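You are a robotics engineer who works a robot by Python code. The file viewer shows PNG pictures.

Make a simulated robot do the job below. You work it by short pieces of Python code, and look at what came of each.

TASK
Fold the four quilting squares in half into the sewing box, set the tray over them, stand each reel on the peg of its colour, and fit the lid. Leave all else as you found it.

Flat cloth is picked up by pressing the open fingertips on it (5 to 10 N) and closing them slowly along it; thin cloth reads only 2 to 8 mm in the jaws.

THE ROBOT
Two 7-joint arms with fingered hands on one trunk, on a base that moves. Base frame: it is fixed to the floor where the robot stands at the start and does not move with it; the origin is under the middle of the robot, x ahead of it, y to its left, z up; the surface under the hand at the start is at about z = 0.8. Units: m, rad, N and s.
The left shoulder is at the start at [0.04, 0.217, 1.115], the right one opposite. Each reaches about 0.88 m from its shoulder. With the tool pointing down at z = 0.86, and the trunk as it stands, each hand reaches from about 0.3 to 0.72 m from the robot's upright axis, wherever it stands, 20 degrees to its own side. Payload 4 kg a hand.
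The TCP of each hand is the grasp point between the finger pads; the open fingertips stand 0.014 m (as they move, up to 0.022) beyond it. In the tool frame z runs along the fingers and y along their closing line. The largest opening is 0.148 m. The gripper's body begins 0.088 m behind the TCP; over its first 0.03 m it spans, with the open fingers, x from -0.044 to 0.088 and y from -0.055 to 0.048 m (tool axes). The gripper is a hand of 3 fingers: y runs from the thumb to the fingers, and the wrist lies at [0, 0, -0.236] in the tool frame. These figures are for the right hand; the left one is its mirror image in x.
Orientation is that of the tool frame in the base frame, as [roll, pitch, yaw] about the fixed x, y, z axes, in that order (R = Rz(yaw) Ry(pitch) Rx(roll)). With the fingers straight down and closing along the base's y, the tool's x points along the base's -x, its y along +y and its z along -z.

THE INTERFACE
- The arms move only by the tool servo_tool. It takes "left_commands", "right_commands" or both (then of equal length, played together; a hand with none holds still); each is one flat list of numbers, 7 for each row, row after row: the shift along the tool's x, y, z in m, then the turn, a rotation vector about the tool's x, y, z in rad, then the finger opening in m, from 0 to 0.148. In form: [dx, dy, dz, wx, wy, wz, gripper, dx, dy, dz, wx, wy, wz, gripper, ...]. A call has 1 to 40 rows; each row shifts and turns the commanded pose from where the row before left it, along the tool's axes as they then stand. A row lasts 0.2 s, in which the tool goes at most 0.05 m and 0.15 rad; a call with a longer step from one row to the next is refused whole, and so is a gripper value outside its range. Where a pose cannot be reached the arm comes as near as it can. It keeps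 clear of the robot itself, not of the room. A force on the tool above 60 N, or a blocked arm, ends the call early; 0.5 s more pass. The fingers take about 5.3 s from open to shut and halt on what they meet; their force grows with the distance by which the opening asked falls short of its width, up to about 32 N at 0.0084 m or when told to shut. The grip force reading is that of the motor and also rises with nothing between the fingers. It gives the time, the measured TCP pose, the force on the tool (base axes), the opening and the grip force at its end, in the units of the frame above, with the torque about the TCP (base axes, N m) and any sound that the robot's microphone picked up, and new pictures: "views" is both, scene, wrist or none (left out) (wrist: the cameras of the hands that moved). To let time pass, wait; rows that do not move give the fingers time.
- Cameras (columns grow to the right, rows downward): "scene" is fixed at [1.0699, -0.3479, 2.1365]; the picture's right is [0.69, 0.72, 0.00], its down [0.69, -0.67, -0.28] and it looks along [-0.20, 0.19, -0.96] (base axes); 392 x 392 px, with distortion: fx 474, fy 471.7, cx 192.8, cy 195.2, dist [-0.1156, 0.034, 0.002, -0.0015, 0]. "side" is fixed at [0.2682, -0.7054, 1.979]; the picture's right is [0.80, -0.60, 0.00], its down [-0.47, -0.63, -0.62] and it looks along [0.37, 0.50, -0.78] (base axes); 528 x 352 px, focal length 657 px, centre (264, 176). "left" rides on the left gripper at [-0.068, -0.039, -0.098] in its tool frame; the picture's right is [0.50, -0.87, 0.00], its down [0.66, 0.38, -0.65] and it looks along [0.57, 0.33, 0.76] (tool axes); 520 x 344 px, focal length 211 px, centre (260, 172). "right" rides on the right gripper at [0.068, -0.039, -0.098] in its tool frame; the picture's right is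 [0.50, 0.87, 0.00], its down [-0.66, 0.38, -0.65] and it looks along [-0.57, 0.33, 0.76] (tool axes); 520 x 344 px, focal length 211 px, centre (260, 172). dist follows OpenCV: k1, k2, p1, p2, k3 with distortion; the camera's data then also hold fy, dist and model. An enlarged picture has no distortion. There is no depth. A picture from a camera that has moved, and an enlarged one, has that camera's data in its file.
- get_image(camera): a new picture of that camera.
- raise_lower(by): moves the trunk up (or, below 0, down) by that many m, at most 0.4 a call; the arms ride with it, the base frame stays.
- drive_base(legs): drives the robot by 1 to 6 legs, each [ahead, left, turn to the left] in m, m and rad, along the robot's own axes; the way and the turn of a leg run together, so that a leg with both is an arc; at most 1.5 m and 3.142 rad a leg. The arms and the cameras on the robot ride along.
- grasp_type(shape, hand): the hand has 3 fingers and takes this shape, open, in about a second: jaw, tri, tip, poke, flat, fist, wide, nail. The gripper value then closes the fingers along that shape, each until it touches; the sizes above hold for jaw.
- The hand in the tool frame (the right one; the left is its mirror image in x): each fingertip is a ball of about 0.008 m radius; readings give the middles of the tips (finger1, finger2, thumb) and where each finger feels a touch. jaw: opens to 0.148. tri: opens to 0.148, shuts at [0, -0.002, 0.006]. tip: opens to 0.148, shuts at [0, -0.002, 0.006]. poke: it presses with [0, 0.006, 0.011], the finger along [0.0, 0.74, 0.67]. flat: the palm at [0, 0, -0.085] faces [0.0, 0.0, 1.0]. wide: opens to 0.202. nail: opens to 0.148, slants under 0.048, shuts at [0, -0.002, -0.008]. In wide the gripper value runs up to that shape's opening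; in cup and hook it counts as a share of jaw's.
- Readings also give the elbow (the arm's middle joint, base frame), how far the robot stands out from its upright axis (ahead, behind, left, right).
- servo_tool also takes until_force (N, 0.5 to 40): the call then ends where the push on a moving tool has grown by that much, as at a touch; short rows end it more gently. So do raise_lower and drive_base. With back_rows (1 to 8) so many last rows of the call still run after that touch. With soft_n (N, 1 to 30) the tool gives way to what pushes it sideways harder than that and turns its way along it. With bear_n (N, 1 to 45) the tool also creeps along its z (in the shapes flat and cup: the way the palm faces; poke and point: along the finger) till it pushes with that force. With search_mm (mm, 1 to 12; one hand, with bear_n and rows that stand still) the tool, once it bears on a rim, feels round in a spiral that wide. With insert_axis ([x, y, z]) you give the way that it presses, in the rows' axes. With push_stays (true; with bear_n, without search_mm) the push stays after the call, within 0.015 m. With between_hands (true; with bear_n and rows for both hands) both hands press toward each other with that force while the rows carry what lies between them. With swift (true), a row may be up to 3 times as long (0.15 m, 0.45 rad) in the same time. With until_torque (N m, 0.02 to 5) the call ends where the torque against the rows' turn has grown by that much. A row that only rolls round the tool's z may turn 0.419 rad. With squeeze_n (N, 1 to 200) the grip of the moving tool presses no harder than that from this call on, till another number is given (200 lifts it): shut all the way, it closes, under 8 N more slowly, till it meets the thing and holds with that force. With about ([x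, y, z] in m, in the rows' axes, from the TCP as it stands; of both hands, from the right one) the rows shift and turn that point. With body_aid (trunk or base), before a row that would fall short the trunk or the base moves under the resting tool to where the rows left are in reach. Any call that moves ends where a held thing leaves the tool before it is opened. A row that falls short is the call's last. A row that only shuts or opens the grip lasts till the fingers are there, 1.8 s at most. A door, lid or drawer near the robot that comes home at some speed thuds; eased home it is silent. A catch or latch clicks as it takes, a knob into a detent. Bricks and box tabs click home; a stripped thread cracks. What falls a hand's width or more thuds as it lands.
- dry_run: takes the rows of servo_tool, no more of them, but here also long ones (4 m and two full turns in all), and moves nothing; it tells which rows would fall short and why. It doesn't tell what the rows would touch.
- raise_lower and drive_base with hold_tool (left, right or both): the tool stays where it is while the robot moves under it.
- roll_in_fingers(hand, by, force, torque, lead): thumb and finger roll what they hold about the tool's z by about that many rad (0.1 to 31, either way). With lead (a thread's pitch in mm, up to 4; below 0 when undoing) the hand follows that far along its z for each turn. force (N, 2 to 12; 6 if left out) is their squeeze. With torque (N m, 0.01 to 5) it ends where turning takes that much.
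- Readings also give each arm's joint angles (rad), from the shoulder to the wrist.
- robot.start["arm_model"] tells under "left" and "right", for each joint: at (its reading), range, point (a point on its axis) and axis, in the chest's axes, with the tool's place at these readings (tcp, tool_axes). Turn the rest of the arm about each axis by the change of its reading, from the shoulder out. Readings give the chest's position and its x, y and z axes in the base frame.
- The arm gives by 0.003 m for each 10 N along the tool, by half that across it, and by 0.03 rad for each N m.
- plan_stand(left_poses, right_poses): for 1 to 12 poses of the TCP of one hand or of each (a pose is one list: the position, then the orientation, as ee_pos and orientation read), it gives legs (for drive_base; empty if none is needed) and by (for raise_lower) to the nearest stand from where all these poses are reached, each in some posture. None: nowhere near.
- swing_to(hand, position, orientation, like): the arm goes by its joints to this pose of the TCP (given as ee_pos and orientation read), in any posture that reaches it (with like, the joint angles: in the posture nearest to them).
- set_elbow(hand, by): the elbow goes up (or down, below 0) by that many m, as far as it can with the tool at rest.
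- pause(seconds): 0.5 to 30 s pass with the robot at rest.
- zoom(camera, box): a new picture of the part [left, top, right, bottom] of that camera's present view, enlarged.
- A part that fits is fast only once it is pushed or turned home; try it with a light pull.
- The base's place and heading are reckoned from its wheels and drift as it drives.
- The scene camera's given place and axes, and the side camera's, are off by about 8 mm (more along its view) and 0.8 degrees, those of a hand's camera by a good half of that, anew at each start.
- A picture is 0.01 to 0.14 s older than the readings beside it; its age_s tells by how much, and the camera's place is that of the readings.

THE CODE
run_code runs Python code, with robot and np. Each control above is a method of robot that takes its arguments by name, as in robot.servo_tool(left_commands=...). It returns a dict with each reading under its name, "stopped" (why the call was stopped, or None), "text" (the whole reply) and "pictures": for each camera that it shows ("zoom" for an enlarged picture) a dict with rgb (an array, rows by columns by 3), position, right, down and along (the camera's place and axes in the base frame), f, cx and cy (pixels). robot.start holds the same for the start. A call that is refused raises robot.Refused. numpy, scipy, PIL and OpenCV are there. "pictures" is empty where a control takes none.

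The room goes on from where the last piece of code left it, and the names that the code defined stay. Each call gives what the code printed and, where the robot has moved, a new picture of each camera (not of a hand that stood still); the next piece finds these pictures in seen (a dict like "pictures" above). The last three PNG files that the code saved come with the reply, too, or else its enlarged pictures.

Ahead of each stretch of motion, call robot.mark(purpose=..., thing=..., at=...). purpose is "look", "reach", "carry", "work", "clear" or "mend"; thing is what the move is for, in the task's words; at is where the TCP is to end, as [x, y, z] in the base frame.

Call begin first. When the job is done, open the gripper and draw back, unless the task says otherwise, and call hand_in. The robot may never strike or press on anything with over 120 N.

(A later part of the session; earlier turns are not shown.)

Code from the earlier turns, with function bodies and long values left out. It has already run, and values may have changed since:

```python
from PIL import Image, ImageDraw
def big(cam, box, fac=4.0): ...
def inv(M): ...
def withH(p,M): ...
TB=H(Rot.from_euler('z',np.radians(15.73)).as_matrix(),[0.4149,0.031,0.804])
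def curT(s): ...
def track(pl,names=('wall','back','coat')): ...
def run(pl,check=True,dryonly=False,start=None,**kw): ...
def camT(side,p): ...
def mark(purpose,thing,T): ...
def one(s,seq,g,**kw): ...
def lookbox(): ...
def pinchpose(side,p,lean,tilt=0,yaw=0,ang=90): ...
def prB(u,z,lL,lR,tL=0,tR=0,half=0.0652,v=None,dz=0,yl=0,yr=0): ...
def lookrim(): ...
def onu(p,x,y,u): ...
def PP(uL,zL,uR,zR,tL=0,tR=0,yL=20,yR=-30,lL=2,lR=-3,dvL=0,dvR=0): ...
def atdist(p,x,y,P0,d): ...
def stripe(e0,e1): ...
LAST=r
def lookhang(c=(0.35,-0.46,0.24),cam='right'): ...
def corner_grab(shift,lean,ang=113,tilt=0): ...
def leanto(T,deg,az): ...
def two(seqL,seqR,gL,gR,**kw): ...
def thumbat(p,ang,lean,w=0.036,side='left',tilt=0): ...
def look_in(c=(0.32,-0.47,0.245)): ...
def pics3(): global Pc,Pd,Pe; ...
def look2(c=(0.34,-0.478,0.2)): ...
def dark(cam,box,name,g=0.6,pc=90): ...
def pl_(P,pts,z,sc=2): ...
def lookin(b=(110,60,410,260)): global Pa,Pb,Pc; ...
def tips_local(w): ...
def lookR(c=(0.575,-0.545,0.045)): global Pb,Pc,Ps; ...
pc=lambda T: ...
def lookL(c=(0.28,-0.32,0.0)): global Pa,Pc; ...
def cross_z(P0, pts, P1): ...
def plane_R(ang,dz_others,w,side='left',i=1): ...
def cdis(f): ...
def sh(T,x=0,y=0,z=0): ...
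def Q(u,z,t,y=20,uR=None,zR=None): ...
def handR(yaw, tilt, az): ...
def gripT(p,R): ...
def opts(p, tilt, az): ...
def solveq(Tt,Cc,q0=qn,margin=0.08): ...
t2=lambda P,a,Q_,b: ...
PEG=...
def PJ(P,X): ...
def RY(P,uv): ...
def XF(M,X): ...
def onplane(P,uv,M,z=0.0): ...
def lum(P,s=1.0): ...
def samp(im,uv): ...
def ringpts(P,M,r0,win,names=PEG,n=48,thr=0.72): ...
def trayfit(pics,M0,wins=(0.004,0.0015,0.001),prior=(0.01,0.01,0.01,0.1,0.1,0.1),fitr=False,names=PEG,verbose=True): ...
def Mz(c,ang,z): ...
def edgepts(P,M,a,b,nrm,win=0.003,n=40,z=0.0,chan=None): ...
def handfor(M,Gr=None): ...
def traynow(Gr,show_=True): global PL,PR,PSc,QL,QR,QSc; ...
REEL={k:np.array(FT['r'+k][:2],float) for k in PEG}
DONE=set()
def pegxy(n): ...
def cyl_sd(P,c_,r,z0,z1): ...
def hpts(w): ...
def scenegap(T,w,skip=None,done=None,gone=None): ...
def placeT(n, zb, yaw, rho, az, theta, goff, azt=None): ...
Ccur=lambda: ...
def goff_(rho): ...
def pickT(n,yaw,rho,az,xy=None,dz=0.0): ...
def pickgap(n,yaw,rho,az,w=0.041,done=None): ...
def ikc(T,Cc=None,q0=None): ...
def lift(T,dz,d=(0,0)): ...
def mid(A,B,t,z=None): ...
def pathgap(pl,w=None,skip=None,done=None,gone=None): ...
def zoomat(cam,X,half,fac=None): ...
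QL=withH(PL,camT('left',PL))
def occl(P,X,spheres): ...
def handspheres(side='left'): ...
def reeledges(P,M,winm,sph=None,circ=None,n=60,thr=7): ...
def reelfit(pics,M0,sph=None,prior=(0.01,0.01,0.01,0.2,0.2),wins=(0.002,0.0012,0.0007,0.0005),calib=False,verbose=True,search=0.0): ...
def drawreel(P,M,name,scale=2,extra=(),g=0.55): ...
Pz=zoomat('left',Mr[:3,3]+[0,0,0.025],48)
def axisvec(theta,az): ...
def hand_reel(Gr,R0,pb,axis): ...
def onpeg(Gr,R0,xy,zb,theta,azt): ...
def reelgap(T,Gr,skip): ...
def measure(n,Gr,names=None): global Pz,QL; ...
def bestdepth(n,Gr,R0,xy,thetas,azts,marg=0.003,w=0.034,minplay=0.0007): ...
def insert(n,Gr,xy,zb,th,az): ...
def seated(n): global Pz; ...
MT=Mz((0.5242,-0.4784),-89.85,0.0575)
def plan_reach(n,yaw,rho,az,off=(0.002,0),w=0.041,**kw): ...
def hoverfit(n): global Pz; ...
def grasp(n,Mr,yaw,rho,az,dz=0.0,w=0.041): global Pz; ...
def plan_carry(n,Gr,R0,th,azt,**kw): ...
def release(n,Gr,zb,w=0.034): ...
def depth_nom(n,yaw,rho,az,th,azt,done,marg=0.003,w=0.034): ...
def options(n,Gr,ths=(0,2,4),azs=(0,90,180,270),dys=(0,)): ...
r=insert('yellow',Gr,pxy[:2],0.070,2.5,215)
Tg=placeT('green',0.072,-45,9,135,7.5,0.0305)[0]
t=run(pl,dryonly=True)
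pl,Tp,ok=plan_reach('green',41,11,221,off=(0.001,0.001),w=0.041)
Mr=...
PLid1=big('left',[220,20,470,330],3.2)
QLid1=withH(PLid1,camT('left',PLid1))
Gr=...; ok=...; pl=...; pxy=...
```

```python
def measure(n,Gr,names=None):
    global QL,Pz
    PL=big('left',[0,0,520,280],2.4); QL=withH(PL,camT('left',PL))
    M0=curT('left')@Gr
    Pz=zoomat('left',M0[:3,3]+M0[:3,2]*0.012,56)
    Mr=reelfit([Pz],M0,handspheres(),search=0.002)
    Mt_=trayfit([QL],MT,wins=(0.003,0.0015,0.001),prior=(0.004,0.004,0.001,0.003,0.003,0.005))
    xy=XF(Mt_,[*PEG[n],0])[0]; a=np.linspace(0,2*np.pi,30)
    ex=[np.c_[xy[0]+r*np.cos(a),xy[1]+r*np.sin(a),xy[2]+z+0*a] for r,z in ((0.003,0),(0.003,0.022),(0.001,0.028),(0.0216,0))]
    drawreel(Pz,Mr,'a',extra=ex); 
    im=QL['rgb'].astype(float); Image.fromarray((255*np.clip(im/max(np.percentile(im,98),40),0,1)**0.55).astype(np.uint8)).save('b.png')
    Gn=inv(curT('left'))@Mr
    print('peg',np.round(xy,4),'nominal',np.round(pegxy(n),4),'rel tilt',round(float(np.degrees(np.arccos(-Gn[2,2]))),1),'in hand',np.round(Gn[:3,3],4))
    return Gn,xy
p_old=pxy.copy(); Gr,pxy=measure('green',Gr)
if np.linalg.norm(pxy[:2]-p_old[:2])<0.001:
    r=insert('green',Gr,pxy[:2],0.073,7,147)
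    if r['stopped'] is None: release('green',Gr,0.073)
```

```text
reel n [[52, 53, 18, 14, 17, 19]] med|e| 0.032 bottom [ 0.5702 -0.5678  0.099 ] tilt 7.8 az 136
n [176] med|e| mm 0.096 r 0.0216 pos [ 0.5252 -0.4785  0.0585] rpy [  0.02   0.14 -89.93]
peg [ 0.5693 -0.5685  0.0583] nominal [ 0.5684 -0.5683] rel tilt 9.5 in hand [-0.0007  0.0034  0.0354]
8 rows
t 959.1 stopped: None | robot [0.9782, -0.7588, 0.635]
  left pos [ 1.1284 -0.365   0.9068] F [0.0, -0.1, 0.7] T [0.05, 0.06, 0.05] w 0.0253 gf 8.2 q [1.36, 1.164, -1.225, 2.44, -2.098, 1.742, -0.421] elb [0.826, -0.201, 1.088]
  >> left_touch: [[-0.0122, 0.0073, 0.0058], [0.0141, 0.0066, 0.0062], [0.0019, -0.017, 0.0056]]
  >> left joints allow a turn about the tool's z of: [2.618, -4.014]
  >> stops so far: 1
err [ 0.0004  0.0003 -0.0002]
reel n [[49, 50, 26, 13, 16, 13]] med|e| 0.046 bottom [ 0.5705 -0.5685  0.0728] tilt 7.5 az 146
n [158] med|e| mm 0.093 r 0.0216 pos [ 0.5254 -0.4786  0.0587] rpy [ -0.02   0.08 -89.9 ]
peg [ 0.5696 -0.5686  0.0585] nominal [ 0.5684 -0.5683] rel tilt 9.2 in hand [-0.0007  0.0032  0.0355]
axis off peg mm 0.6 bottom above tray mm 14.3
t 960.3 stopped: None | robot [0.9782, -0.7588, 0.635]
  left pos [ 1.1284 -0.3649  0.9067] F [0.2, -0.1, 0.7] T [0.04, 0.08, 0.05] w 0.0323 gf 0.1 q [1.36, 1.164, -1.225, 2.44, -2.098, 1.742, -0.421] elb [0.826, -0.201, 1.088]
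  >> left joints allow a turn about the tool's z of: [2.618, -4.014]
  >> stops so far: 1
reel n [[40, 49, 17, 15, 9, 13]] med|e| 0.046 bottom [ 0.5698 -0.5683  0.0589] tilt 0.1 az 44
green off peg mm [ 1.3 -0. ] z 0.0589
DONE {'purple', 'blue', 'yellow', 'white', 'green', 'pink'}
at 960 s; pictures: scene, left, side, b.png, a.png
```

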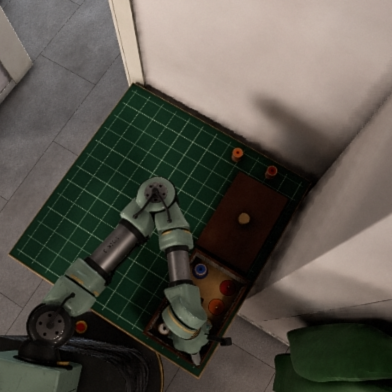

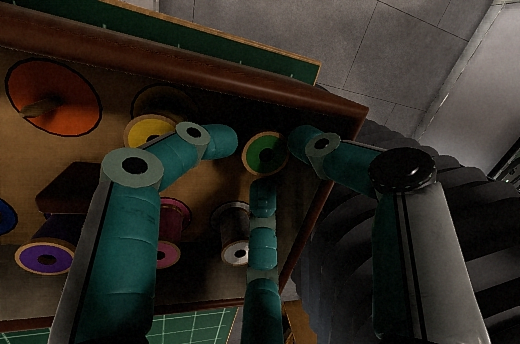

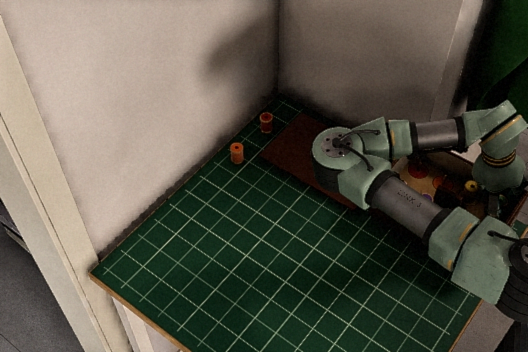

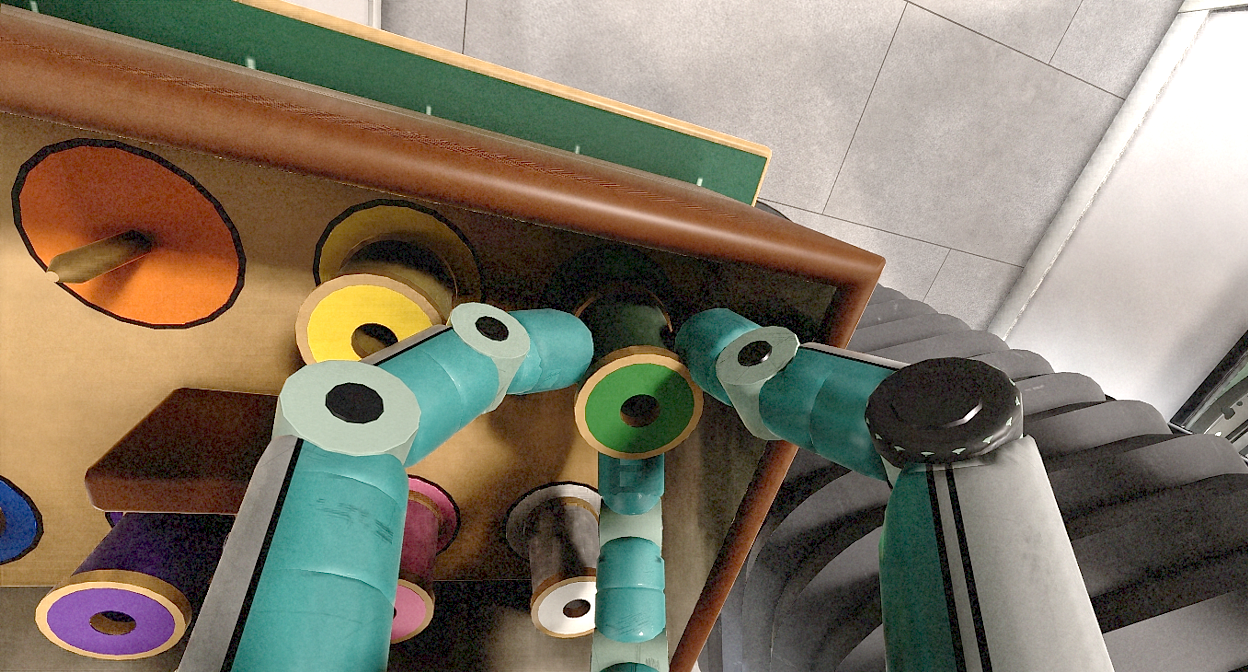

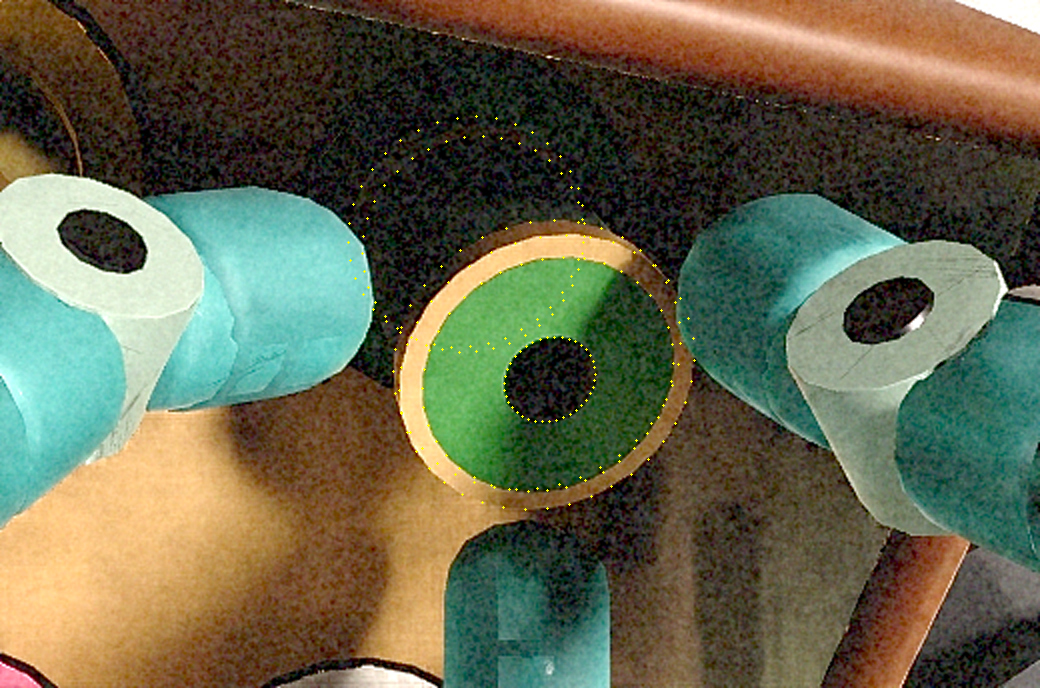

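```python
pl,Tp,ok=plan_reach('red',-50,18,250,off=(0.0015,0.001),w=0.042)
tr=track(pl)
if ok and min(tr['left'][2].values())>0.02:
    mark('reach','red reel',Tp); run(pl); Mr=hoverfit('red')
    print(run(one('left',[pickT('red',-50,18,250,xy=Mr[:2,3])],0.042,vmax=0.016),dryonly=True)['text'][:200])
```

```text
DRY 18 rows: every row is in reach
gaps [(0.0077, 'Rgreen'), (0.0259, 'box-v'), (0.0422, 'box+u')] (0.0127, 'boxback') pick (0.0098, 'lid') [ 1.48  1.1  -1.39  0.54 -2.22  1.53 -2.24] {'wall': 0.04, 'back': 0.018, 'coat': 0.111}
at 960 s; pictures: scene, side
```

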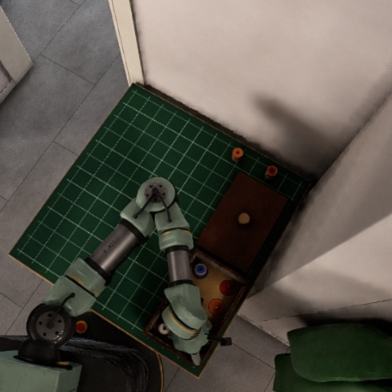

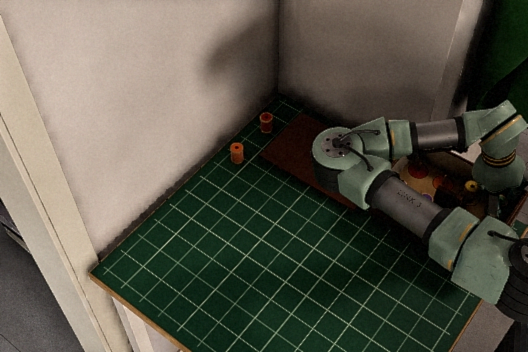

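```python
def plan_reach(n,yaw,rho,az,off=(0.002,0),w=0.041,du=0.0,**kw):
    Tp=pickT(n,yaw,rho,az,xy=REEL[n]+np.array(off)); Th=lift(Tp,0.045); T0=curT('left'); w0=LAST['left_grip_width']
    T1=lift(T0,0.055,-0.4*0.055*T0[:2,2]/max(abs(T0[2,2]),0.5))
    seq=[T1,lift(mid(T1,Th,0.35,0.175),0,(du,0)),lift(mid(T1,Th,0.88,0.125),0,(du/3,0)),Th]
    pl=one('left',seq,[w0,w0,w0+0.002,w,w],**{'vmax':0.04,**kw})
    t=run(pl,dryonly=True); gs=[scenegap(inv(TB)@T,g) for T,g in zip(*pl['left'])]
    tr=track(pl); print('gaps',gs[:3],min(gs[3:]),'pick',pickgap(n,yaw,rho,az,w),tr['left'][0],tr['left'][2])
    return pl,Tp,t['text'].startswith('every') and min(gs)[0]>0.001 and min(gs[3:])[0]>0.008 and min(tr['left'][2].values())>0.018
pl,Tp,ok=plan_reach('red',-50,18,250,off=(0.0015,0.001),w=0.042,du=-0.035)
if ok:
    mark('reach','red reel',Tp); run(pl); Mr=hoverfit('red')
    run(one('left',[pickT('red',-50,18,250,xy=Mr[:2,3])],0.042,vmax=0.016),dryonly=True)
```

```text
DRY 18 rows: every row is in reach
gaps [(0.0077, 'Rgreen'), (0.0261, 'box-v'), (0.0459, 'box+u')] (0.0159, 'boxwall') pick (0.0098, 'lid') [ 1.46  1.1  -1.35  0.54 -2.25  1.54 -2.24] {'wall': 0.04, 'back': 0.044, 'coat': 0.111}
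18 rows
t 965.2 stopped: None | robot [0.9782, -0.7588, 0.635]
  left pos [0.9288 0.1448 0.8794] F [0.5, -0.7, 0.9] T [0.07, 0.1, 0.03] w 0.0382 gf 0.0 q [1.473, 1.127, -1.367, 0.593, -2.244, 1.552, -2.224] elb [0.842, -0.199, 1.103]
  >> left joints allow a turn about the tool's z of: [0.698, -5.411]
  >> stops so far: 1
reel n [[43, 53, 22, 11, 19, 13]] med|e| 0.049 bottom [ 0.5097 -0.0191  0.0001] tilt 0.0 az -12
shift mm [3.  0.3]
DRY 5 rows: every row is in reach
at 965 s; pictures: scene, left, side, a.png
```

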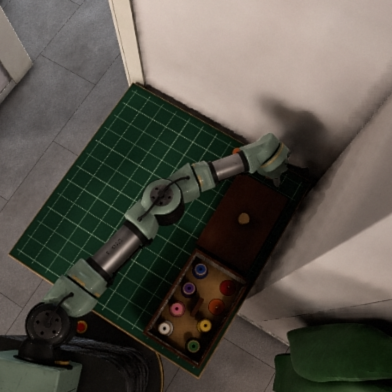

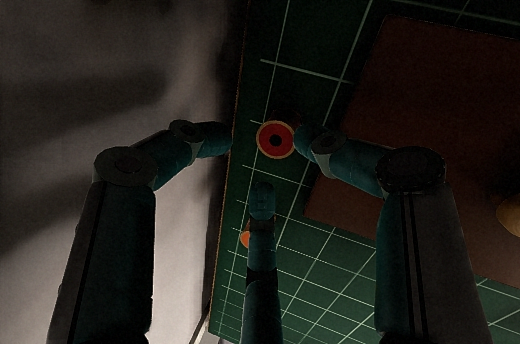

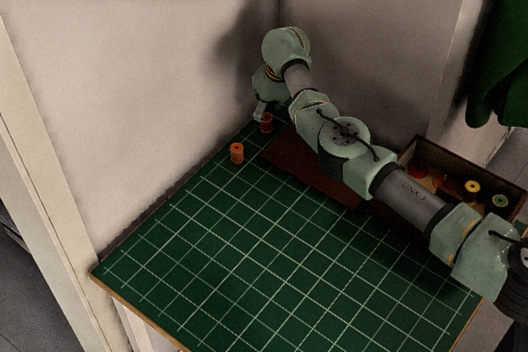

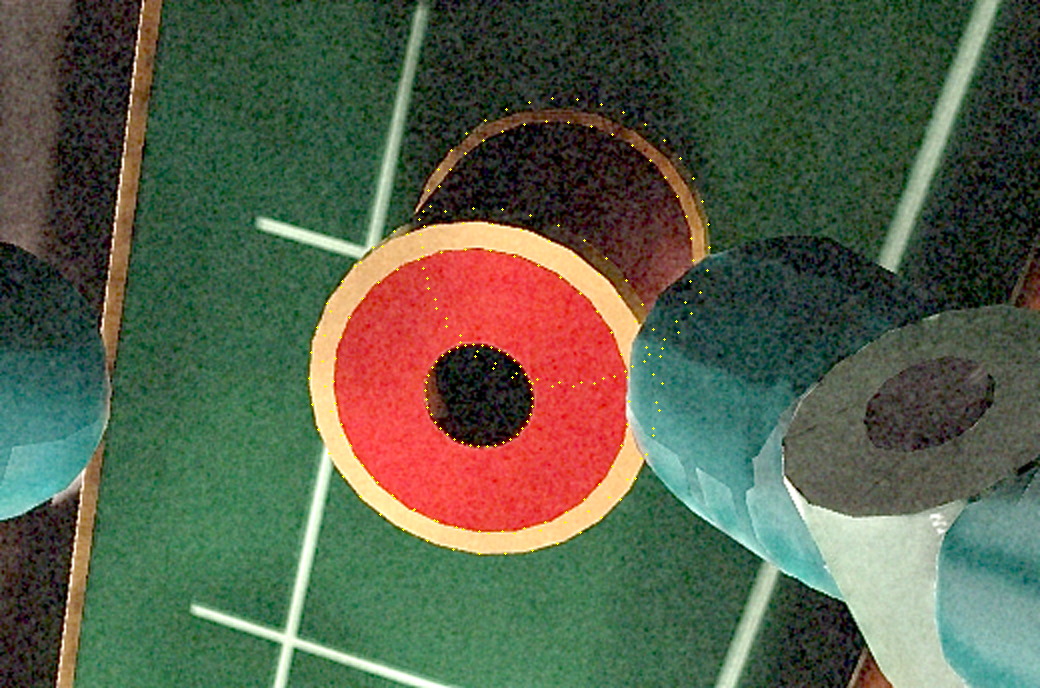

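```python
def plan_carry(n,Gr,R0,th,azt,du=0.0,dv1=0.0,**kw):
    Th=onpeg(Gr,R0,pegxy(n),0.097,th,azt); T0=curT('left')
    T1=lift(T0,0.06,(0,dv1)); zt=Th[2,3]+0.052
    seq=[T1,lift(mid(T1,Th,0.4,zt-0.007),0,(du,0)),lift(mid(T1,Th,0.97,zt+0.003),0,(du/6,0)),Th]
    pl=one('left',seq,0,**{'vmax':0.035,'wmax':0.13,**kw})
    t=run(pl,dryonly=True); Ts=[inv(TB)@T for T in pl['left'][0]]
    g1=min(scenegap(T,0.028,skip=n) for T in Ts); g2=min(reelgap(T,Gr,n) for T in Ts)
    tr=track(pl); print('hand',g1,'reel',g2,tr['left'][0],tr['left'][2])
    return pl,Th,t['text'].startswith('every') and g1[0]>0.006 and g2[0]>0.008 and min(tr['left'][2].values())>0.018
Gr,ok=grasp('red',Mr,-50,18,250,dz=-0.0008,w=0.043)
if ok:
    pl,Th,ok=plan_carry('red',Gr,handR(-75,16,225),5,225,du=-0.025,dv1=-0.012)
    if ok:
        mark('carry','red reel',lift(Th,-0.028)); run(pl); Gr,pxy=measure('red',Gr)
        options('red',Gr,ths=(3,4,5,6),azs=(205,225,245))
```

```text
5 rows
t 966.7 stopped: None | robot [0.9782, -0.7588, 0.635]
  left pos [0.9295 0.1439 0.833 ] F [1.2, -0.2, 0.9] T [0.02, 0.2, 0.06] w 0.0398 gf 0.0 q [1.34, 1.124, -1.326, 0.606, -2.176, 1.426, -2.152] elb [0.84, -0.2, 1.08]
  >> left joints allow a turn about the tool's z of: [0.873, -5.236]
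  >> stops so far: 1
t 968.2 stopped: None | robot [0.9782, -0.7588, 0.635]
  left pos [0.9293 0.1438 0.8333] F [1.5, -0.4, 1.4] T [0.0, 0.22, 0.07] w 0.0266 gf 8.0 q [1.34, 1.126, -1.326, 0.606, -2.175, 1.426, -2.152] elb [0.84, -0.2, 1.08]
  >> left_touch: [[-0.0116, 0.0077, 0.0038], [0.0128, 0.0075, 0.0064], [-0.0002, -0.0158, 0.0056]]
  >> left joints allow a turn about the tool's z of: [0.873, -5.236]
  >> stops so far: 1
reel n [[57, 53, 22, 14, 11, 13]] med|e| 0.044 bottom [ 0.511  -0.0186  0.001 ] tilt 3.6 az -112
DRY 16 rows: every row is in reach
hand (0.0126, 'box+v') reel (0.0144, '+v') [ 1.53  1.32 -1.38  2.26 -2.48  1.98 -1.41] {'wall': 0.043, 'back': 0.019, 'coat': 0.113}
16 rows
t 972.6 stopped: None | robot [0.9782, -0.7588, 0.635]
  left pos [ 1.0811 -0.1972  0.9288] F [1.0, -0.2, 0.6] T [0.01, 0.17, 0.06] w 0.0266 gf 7.8 q [1.482, 1.328, -1.321, 2.276, -2.489, 2.009, -1.428] elb [0.77, -0.214, 1.112]
  >> left_touch: [[-0.0121, 0.0079, 0.0043], [0.0129, 0.0085, 0.0068], [0.0003, -0.0157, 0.0052]]
  >> left joints allow a turn about the tool's z of: [1.571, -4.712]
  >> stops so far: 1
reel n [[50, 50, 23, 21, 16, 14]] med|e| 0.035 bottom [ 0.5678 -0.3879  0.097 ] tilt 5.5 az -138
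n [165] med|e| mm 0.095 r 0.0216 pos [ 0.5259 -0.4788  0.0586] rpy [  0.04   0.04 -89.8 ]
peg [ 0.5696 -0.3886  0.0587] nominal [ 0.568  -0.3883] rel tilt 14.2 in hand [ 0.0053 -0.0047  0.0321]
0 (0.077, 3, 245, (0.0031, 'box+v'), np.float64(1.52))
0 (0.074, 4, 245, (0.0031, 'box+v'), np.float64(1.38))
0 (0.072, 5, 245, (0.0031, 'box+v'), np.float64(1.23))
0 (0.068, 6, 245, (0.003, 'box+v'), np.float64(0.95))
at 973 s; pictures: scene, left, side, c.png, a.png, b.png
```

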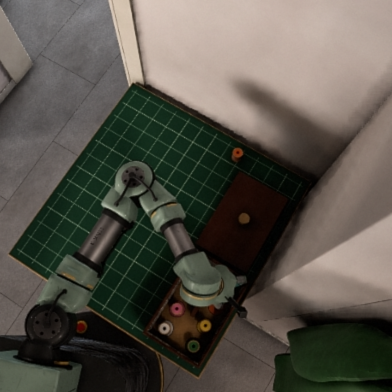

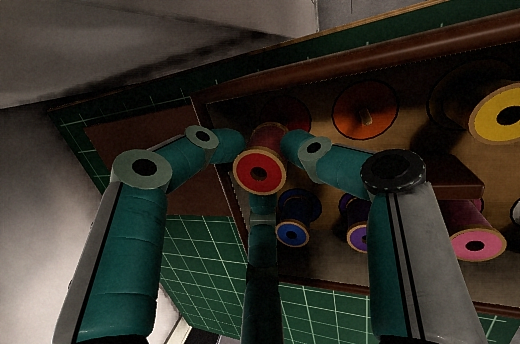

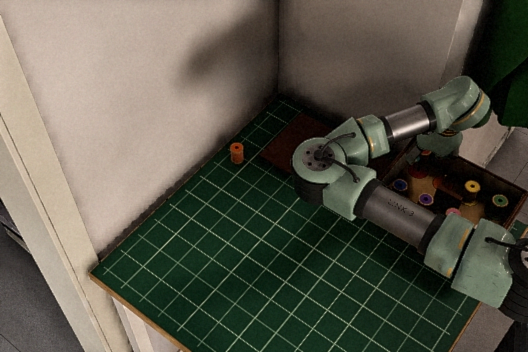

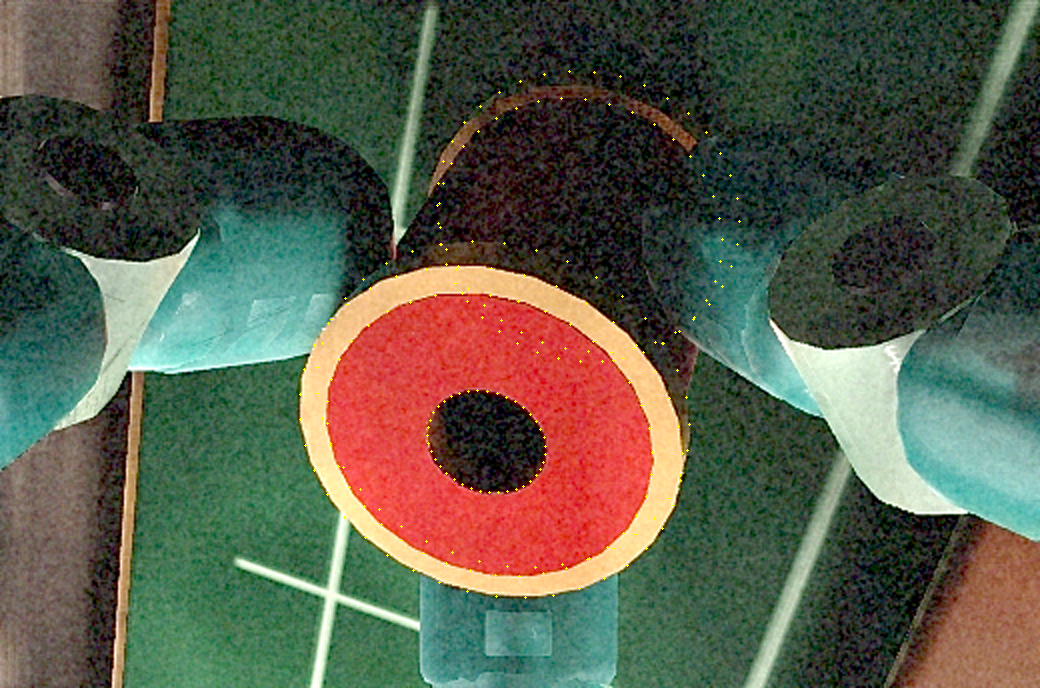

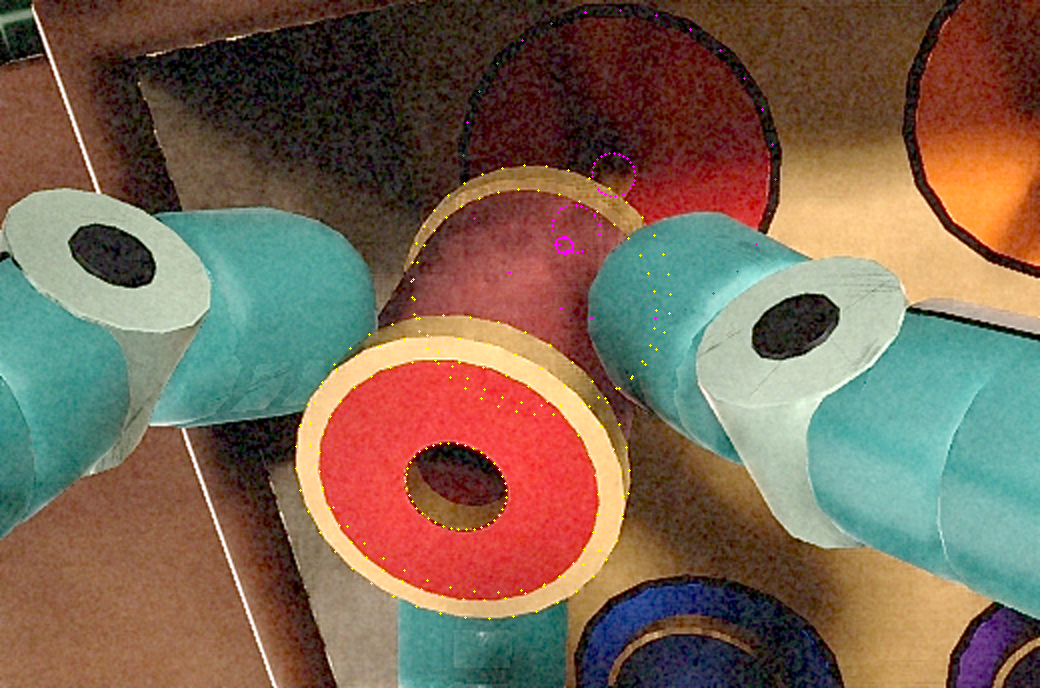

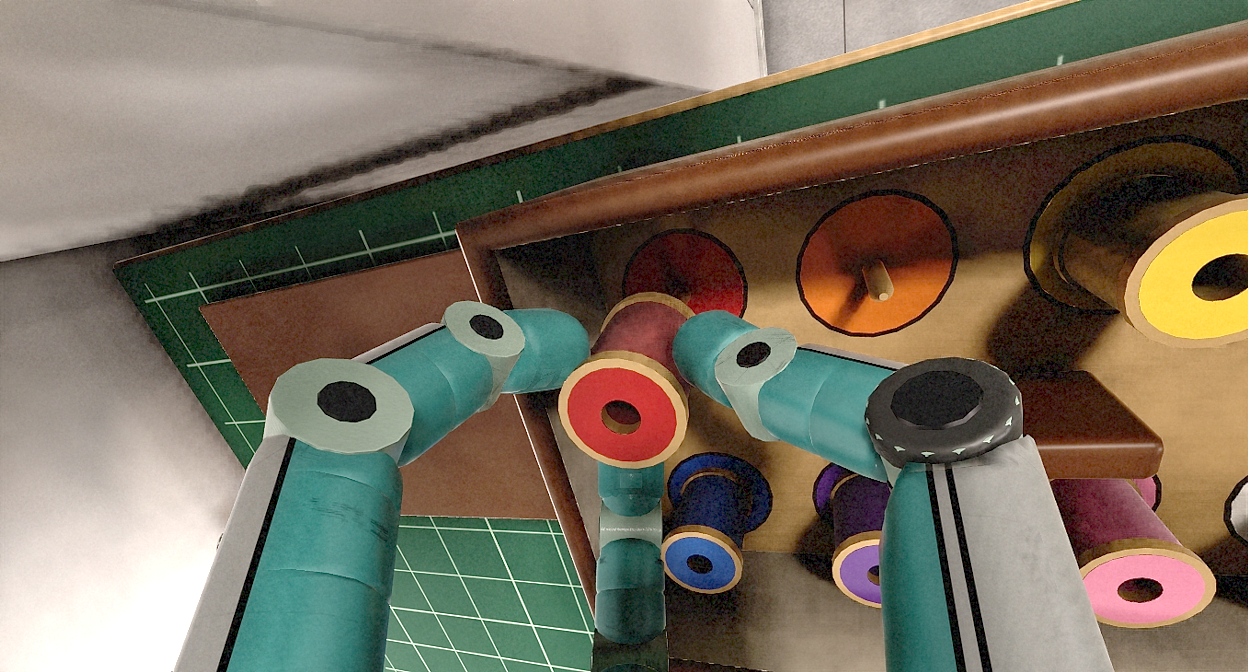

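```python
r=insert('red',Gr,pxy[:2],0.0705,6,240)
if r['stopped'] is None: release('red',Gr,0.0705,w=0.036)
```

```text
8 rows
t 974.8 stopped: None | robot [0.9782, -0.7588, 0.635]
  left pos [ 1.0841 -0.1977  0.902 ] F [0.4, -0.1, 0.5] T [-0.01, 0.08, 0.02] w 0.0263 gf 7.6 q [1.422, 1.309, -1.356, 2.283, -2.553, 1.972, -1.379] elb [0.777, -0.212, 1.103]
  >> left_touch: [[-0.0116, 0.0081, 0.0044], [0.0134, 0.0099, 0.0069], [0.0001, -0.0141, 0.0063]]
  >> left joints allow a turn about the tool's z of: [1.745, -4.712]
  >> stops so far: 1
err [ 0.0002 -0.0001 -0.0003]
reel n [[56, 51, 27, 18, 8, 13]] med|e| 0.04 bottom [ 0.5702 -0.3884  0.0703] tilt 6.0 az -128
n [128] med|e| mm 0.117 r 0.0216 pos [ 0.526  -0.479   0.0588] rpy [  0.04  -0.03 -89.79]
peg [ 0.5696 -0.3888  0.0588] nominal [ 0.568  -0.3883] rel tilt 14.1 in hand [ 0.0052 -0.0047  0.0321]
axis off peg mm 0.24 bottom above tray mm 11.5
t 976.1 stopped: None | robot [0.9782, -0.7588, 0.635]
  left pos [ 1.084  -0.1977  0.9021] F [0.6, -0.2, 0.4] T [0.03, 0.11, 0.04] w 0.0353 gf 0.1 q [1.422, 1.309, -1.356, 2.283, -2.553, 1.972, -1.379] elb [0.777, -0.212, 1.103]
  >> left joints allow a turn about the tool's z of: [1.745, -4.712]
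  >> stops so far: 1
reel n [[45, 53, 19, 18, 7, 10]] med|e| 0.039 bottom [ 0.5702 -0.3877  0.0585] tilt 0.5 az -14
red off peg mm [2.3 0.6] z 0.0585
DONE {'purple', 'blue', 'yellow', 'white', 'red', 'green', 'pink'}
at 976 s; pictures: scene, left, side, b.png, a.png
```

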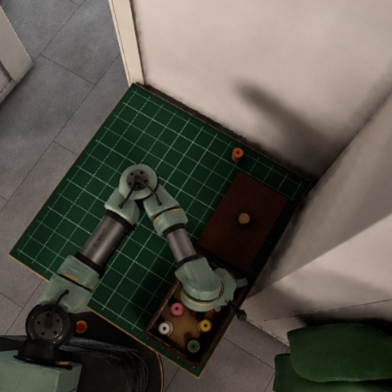

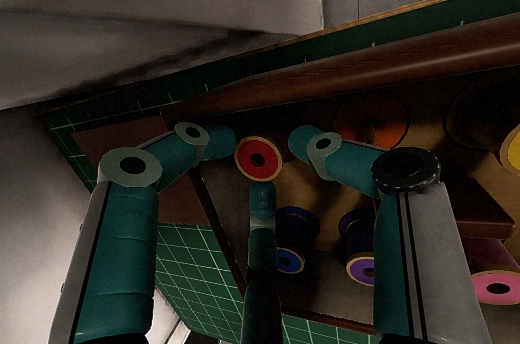

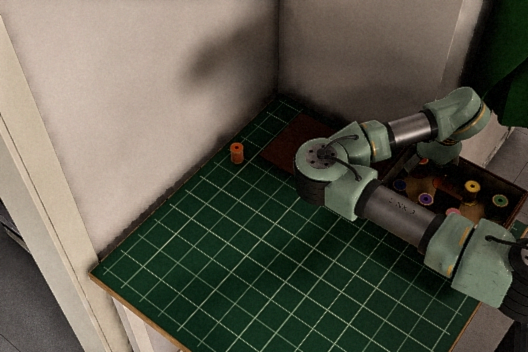

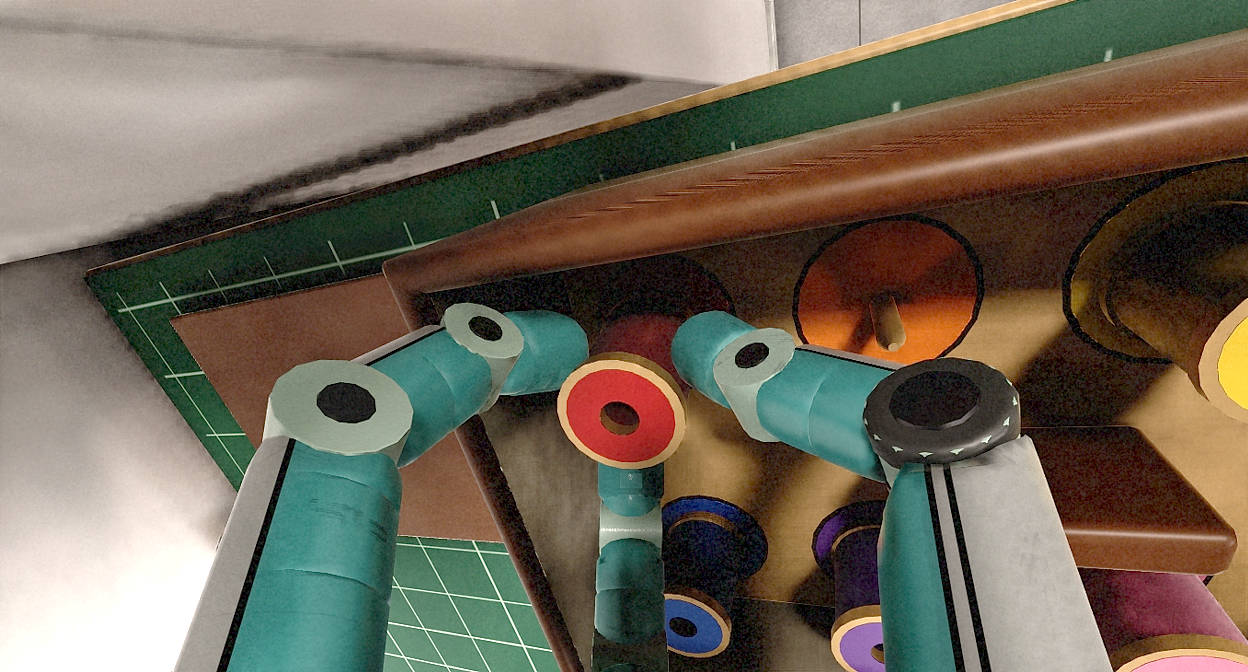

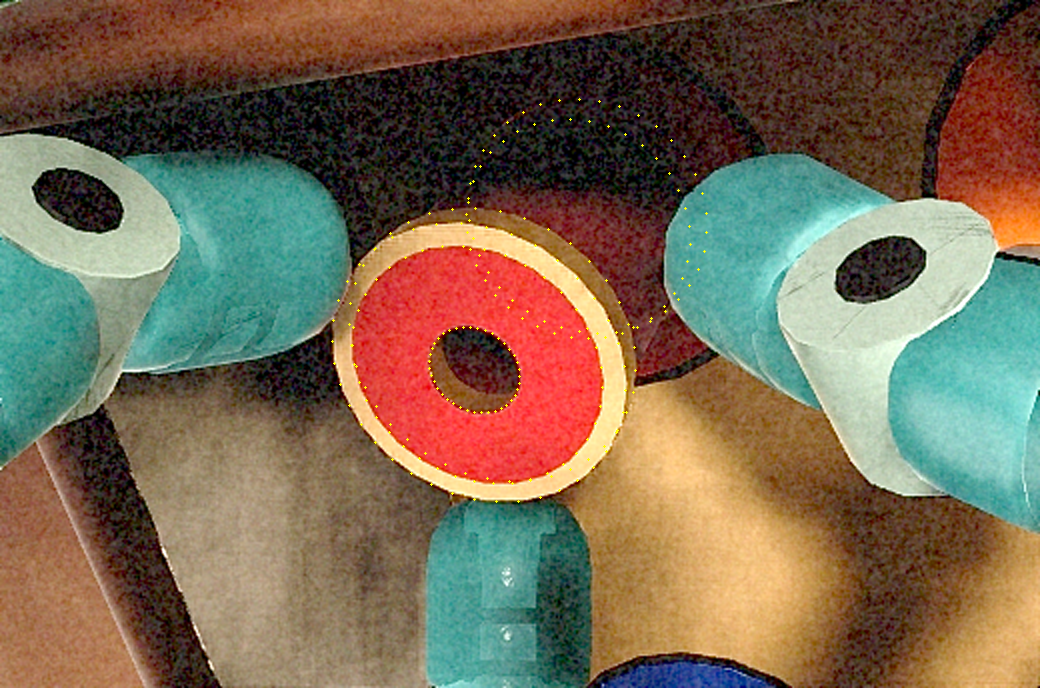

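```python
for y in (-90,-75,-60,-45,-30):
  for rho in (11,):
    T=pickT('orange',y,rho,260); q,e,g=ikc(T,q0=np.array([1.4,1.3,-1.4,0.8,-2.1,1.6,np.radians(y-75)]))
    azp=260+(-60-y)
    best=min((round(depth_nom('orange',-60+dy,8.5,azp+dy,th,azt,DONE),4),dy,th,azt) for dy in (-10,0,10) for th in (2,4) for azt in range(0,360,45))
    print(y,rho,pickgap('orange',y,rho,260,w=0.04),np.round(q,2),round(e,4),g,best)
```

```text
-90 11 (0.0162, 'table') [ 1.82  1.28 -2.32  0.69 -1.57  1.32 -2.95] 0.0046 0.039 (0.0707, 0, 2, 180)
-75 11 (0.0167, 'table') [ 1.35  1.29 -1.43  0.61 -2.08  1.55 -2.8 ] 0.0002 0.035 (0.0707, -10, 4, 180)
-60 11 (0.0146, 'lid') [ 1.35  1.29 -1.43  0.61 -2.08  1.55 -2.54] 0.0002 0.035 (0.0697, 0, 4, 90)
-45 11 (0.013, 'boxwall') [ 1.35  1.29 -1.43  0.61 -2.08  1.55 -2.28] 0.0002 0.035 (0.0697, 0, 2, 45)
-30 11 (0.0112, 'boxwall') [ 1.35  1.29 -1.43  0.61 -2.08  1.55 -2.02] 0.0002 0.023 (0.0707, -10, 2, 135)
at 976 s; pictures: none, as the robot has not moved
```

```python
pl,Tp,ok=plan_reach('orange',-57,11,260,off=(0.003,0.0005),w=0.043,du=-0.02)
if ok:
    mark('reach','orange reel',Tp); run(pl); Mr=hoverfit('orange')
    PLid2=big('left',[250,0,520,344],3.0); QLid2=withH(PLid2,camT('left',PLid2))
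```

```text
DRY 14 rows: every row is in reach
gaps [(0.0043, 'Rred'), (0.0233, 'box+u'), (0.0249, 'box+v')] (0.0158, 'boxwall') pick (0.0131, 'lid') [ 1.47  1.29 -1.39  0.62 -2.24  1.7  -2.55] {'wall': 0.035, 'back': 0.038, 'coat': 0.11}
14 rows
t 980.2 stopped: None | robot [0.9782, -0.7588, 0.635]
  left pos [0.8185 0.1095 0.8833] F [0.6, -0.6, 0.9] T [0.09, 0.1, 0.03] w 0.043 gf 0.0 q [1.511, 1.33, -1.447, 0.691, -2.227, 1.705, -2.515] elb [0.77, -0.214, 1.111]
  >> left joints allow a turn about the tool's z of: [0.524, -5.585]
  >> stops so far: 1
reel n [[47, 54, 16, 13, 18, 21]] med|e| 0.052 bottom [ 0.3936 -0.0228  0.0001] tilt 0.0 az 3
shift mm [3.  0.5]
at 980 s; pictures: scene, left, side, a.png
```

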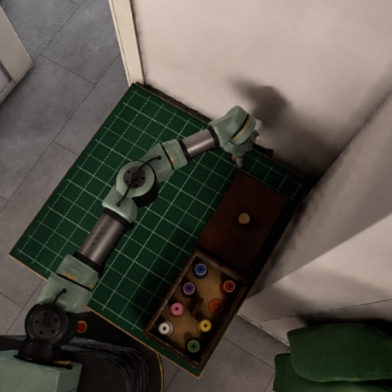

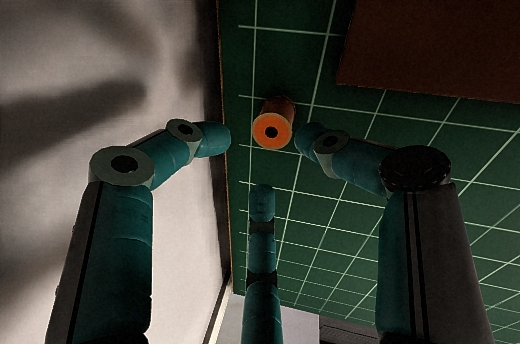

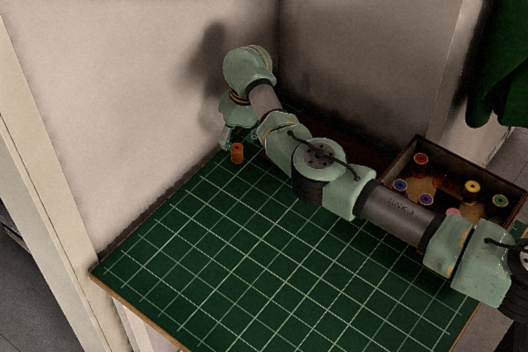

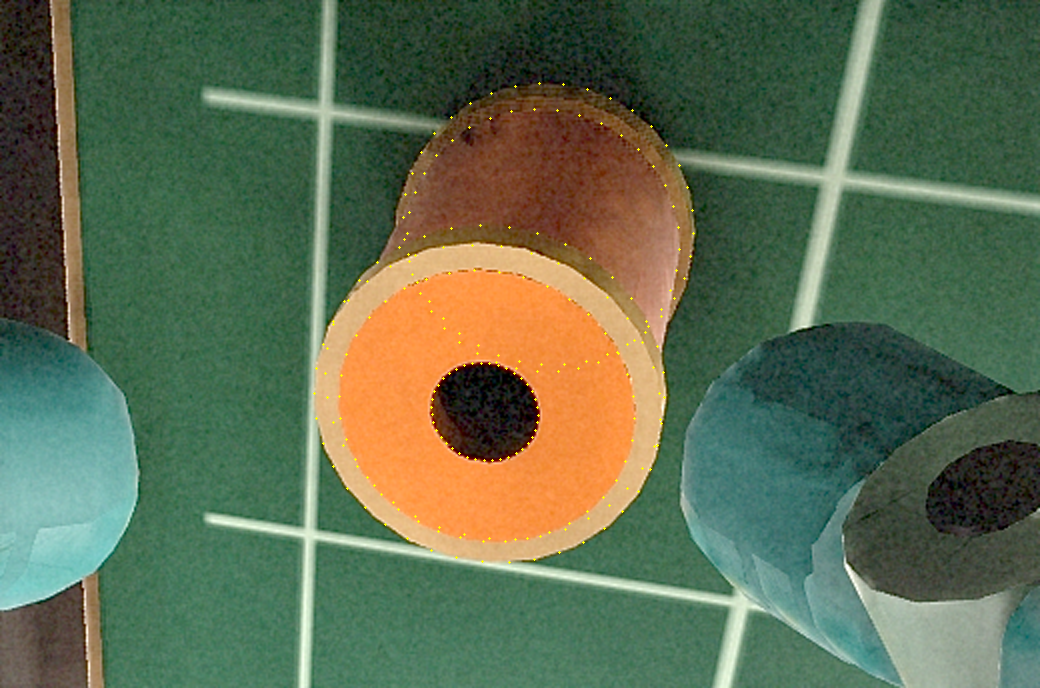

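```python
Gr,ok=grasp('orange',Mr,-57,11,260,dz=-0.0005,w=0.043)
if ok:
    R0=handR(-60,9,257); Th=onpeg(Gr,R0,pegxy('orange'),0.097,3,80); T0=curT('left'); zt=Th[2,3]+0.052
    T1=lift(T0,0.06,(0,-0.012)); T2=mid(T1,Th,0.45,zt); T2[0,3]=0.44; T3=mid(T1,Th,0.92,zt+0.004); T3[0,3]=0.515; T4=lift(Th,0.04,(-0.004,0))
    pl=one('left',[T1,T2,T3,T4,Th],0,vmax=0.035)
    t=run(pl,dryonly=True); Ts=[inv(TB)@T for T in pl['left'][0]]
    g1=min(scenegap(T,0.028,skip='orange') for T in Ts); g2=min(reelgap(T,Gr,'orange') for T in Ts); tr=track(pl); print(g1,g2,tr)
    if t['text'].startswith('every') and g1[0]>0.006 and g2[0]>0.008 and min(tr['left'][2].values())>0.022:
        mark('carry','orange reel',lift(Th,-0.027)); run(pl); Gr,pxy=measure('orange',Gr)
        options('orange',Gr,azs=range(0,360,45))
```

```text
5 rows
t 981.8 stopped: None | robot [0.9782, -0.7588, 0.635]
  left pos [0.8192 0.1103 0.8362] F [0.3, 0.3, 0.6] T [-0.05, 0.05, 0.0] w 0.043 gf 0.1 q [1.354, 1.309, -1.415, 0.658, -2.096, 1.56, -2.463] elb [0.775, -0.213, 1.092]
  >> left joints allow a turn about the tool's z of: [0.524, -5.585]
  >> stops so far: 1
t 983.2 stopped: None | robot [0.9782, -0.7588, 0.635]
  left pos [0.8189 0.1104 0.8362] F [0.4, 0.1, 0.9] T [-0.04, 0.07, 0.01] w 0.0286 gf 5.8 q [1.354, 1.311, -1.415, 0.658, -2.096, 1.562, -2.463] elb [0.775, -0.213, 1.092]
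  >> left_touch: [[-0.0115, 0.0077, 0.0042], [0.0136, 0.008, 0.0056], [-0.0002, -0.0144, 0.0056]]
  >> left joints allow a turn about the tool's z of: [0.524, -5.585]
  >> stops so far: 1
reel n [[55, 52, 26, 13, 14, 16]] med|e| 0.047 bottom [ 0.3944 -0.0226  0.0006] tilt 2.7 az -123
DRY 19 rows: every row is in reach
(0.0129, 'box+u') (0.0176, '+u') {'left': (array([ 1.49,  1.12, -1.28,  2.14, -2.42,  2.32, -1.27]), array([ 0.335, -0.327,  0.308]), {'wall': 0.037, 'back': 0.041, 'coat': 0.082})}
19 rows
t 988.3 stopped: None | robot [0.9782, -0.7588, 0.635]
  left pos [ 1.0987 -0.2518  0.9315] F [0.6, 0.0, 0.2] T [0.0, 0.13, 0.02] w 0.0274 gf 5.1 q [1.468, 1.129, -1.243, 2.173, -2.433, 2.34, -1.264] elb [0.84, -0.199, 1.106]
  >> left_touch: [[-0.0118, 0.0084, 0.0047], [0.0133, 0.0096, 0.0041], [0.0, -0.0129, 0.0061]]
  >> left joints allow a turn about the tool's z of: [1.92, -4.538]
  >> stops so far: 1
reel n [[50, 49, 27, 11, 18, 17]] med|e| 0.038 bottom [ 0.5661 -0.4464  0.0962] tilt 1.4 az -70
n [125] med|e| mm 0.124 r 0.0216 pos [ 0.5258 -0.4785  0.0587] rpy [ -0.22  -0.07 -89.83]
peg [ 0.5697 -0.4484  0.0585] nominal [ 0.5681 -0.4483] rel tilt 4.6 in hand [ 0.0018 -0.0021  0.0361]
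0 (0.072, 0, 0, (0.0035, 'handle'), np.float64(1.6))
0 (0.071, 2, 90, (0.0031, 'handle'), np.float64(1.44))
0 (0.071, 4, 90, (0.0034, 'handle'), np.float64(1.27))
at 988 s; pictures: scene, left, side, c.png, a.png, b.png
```

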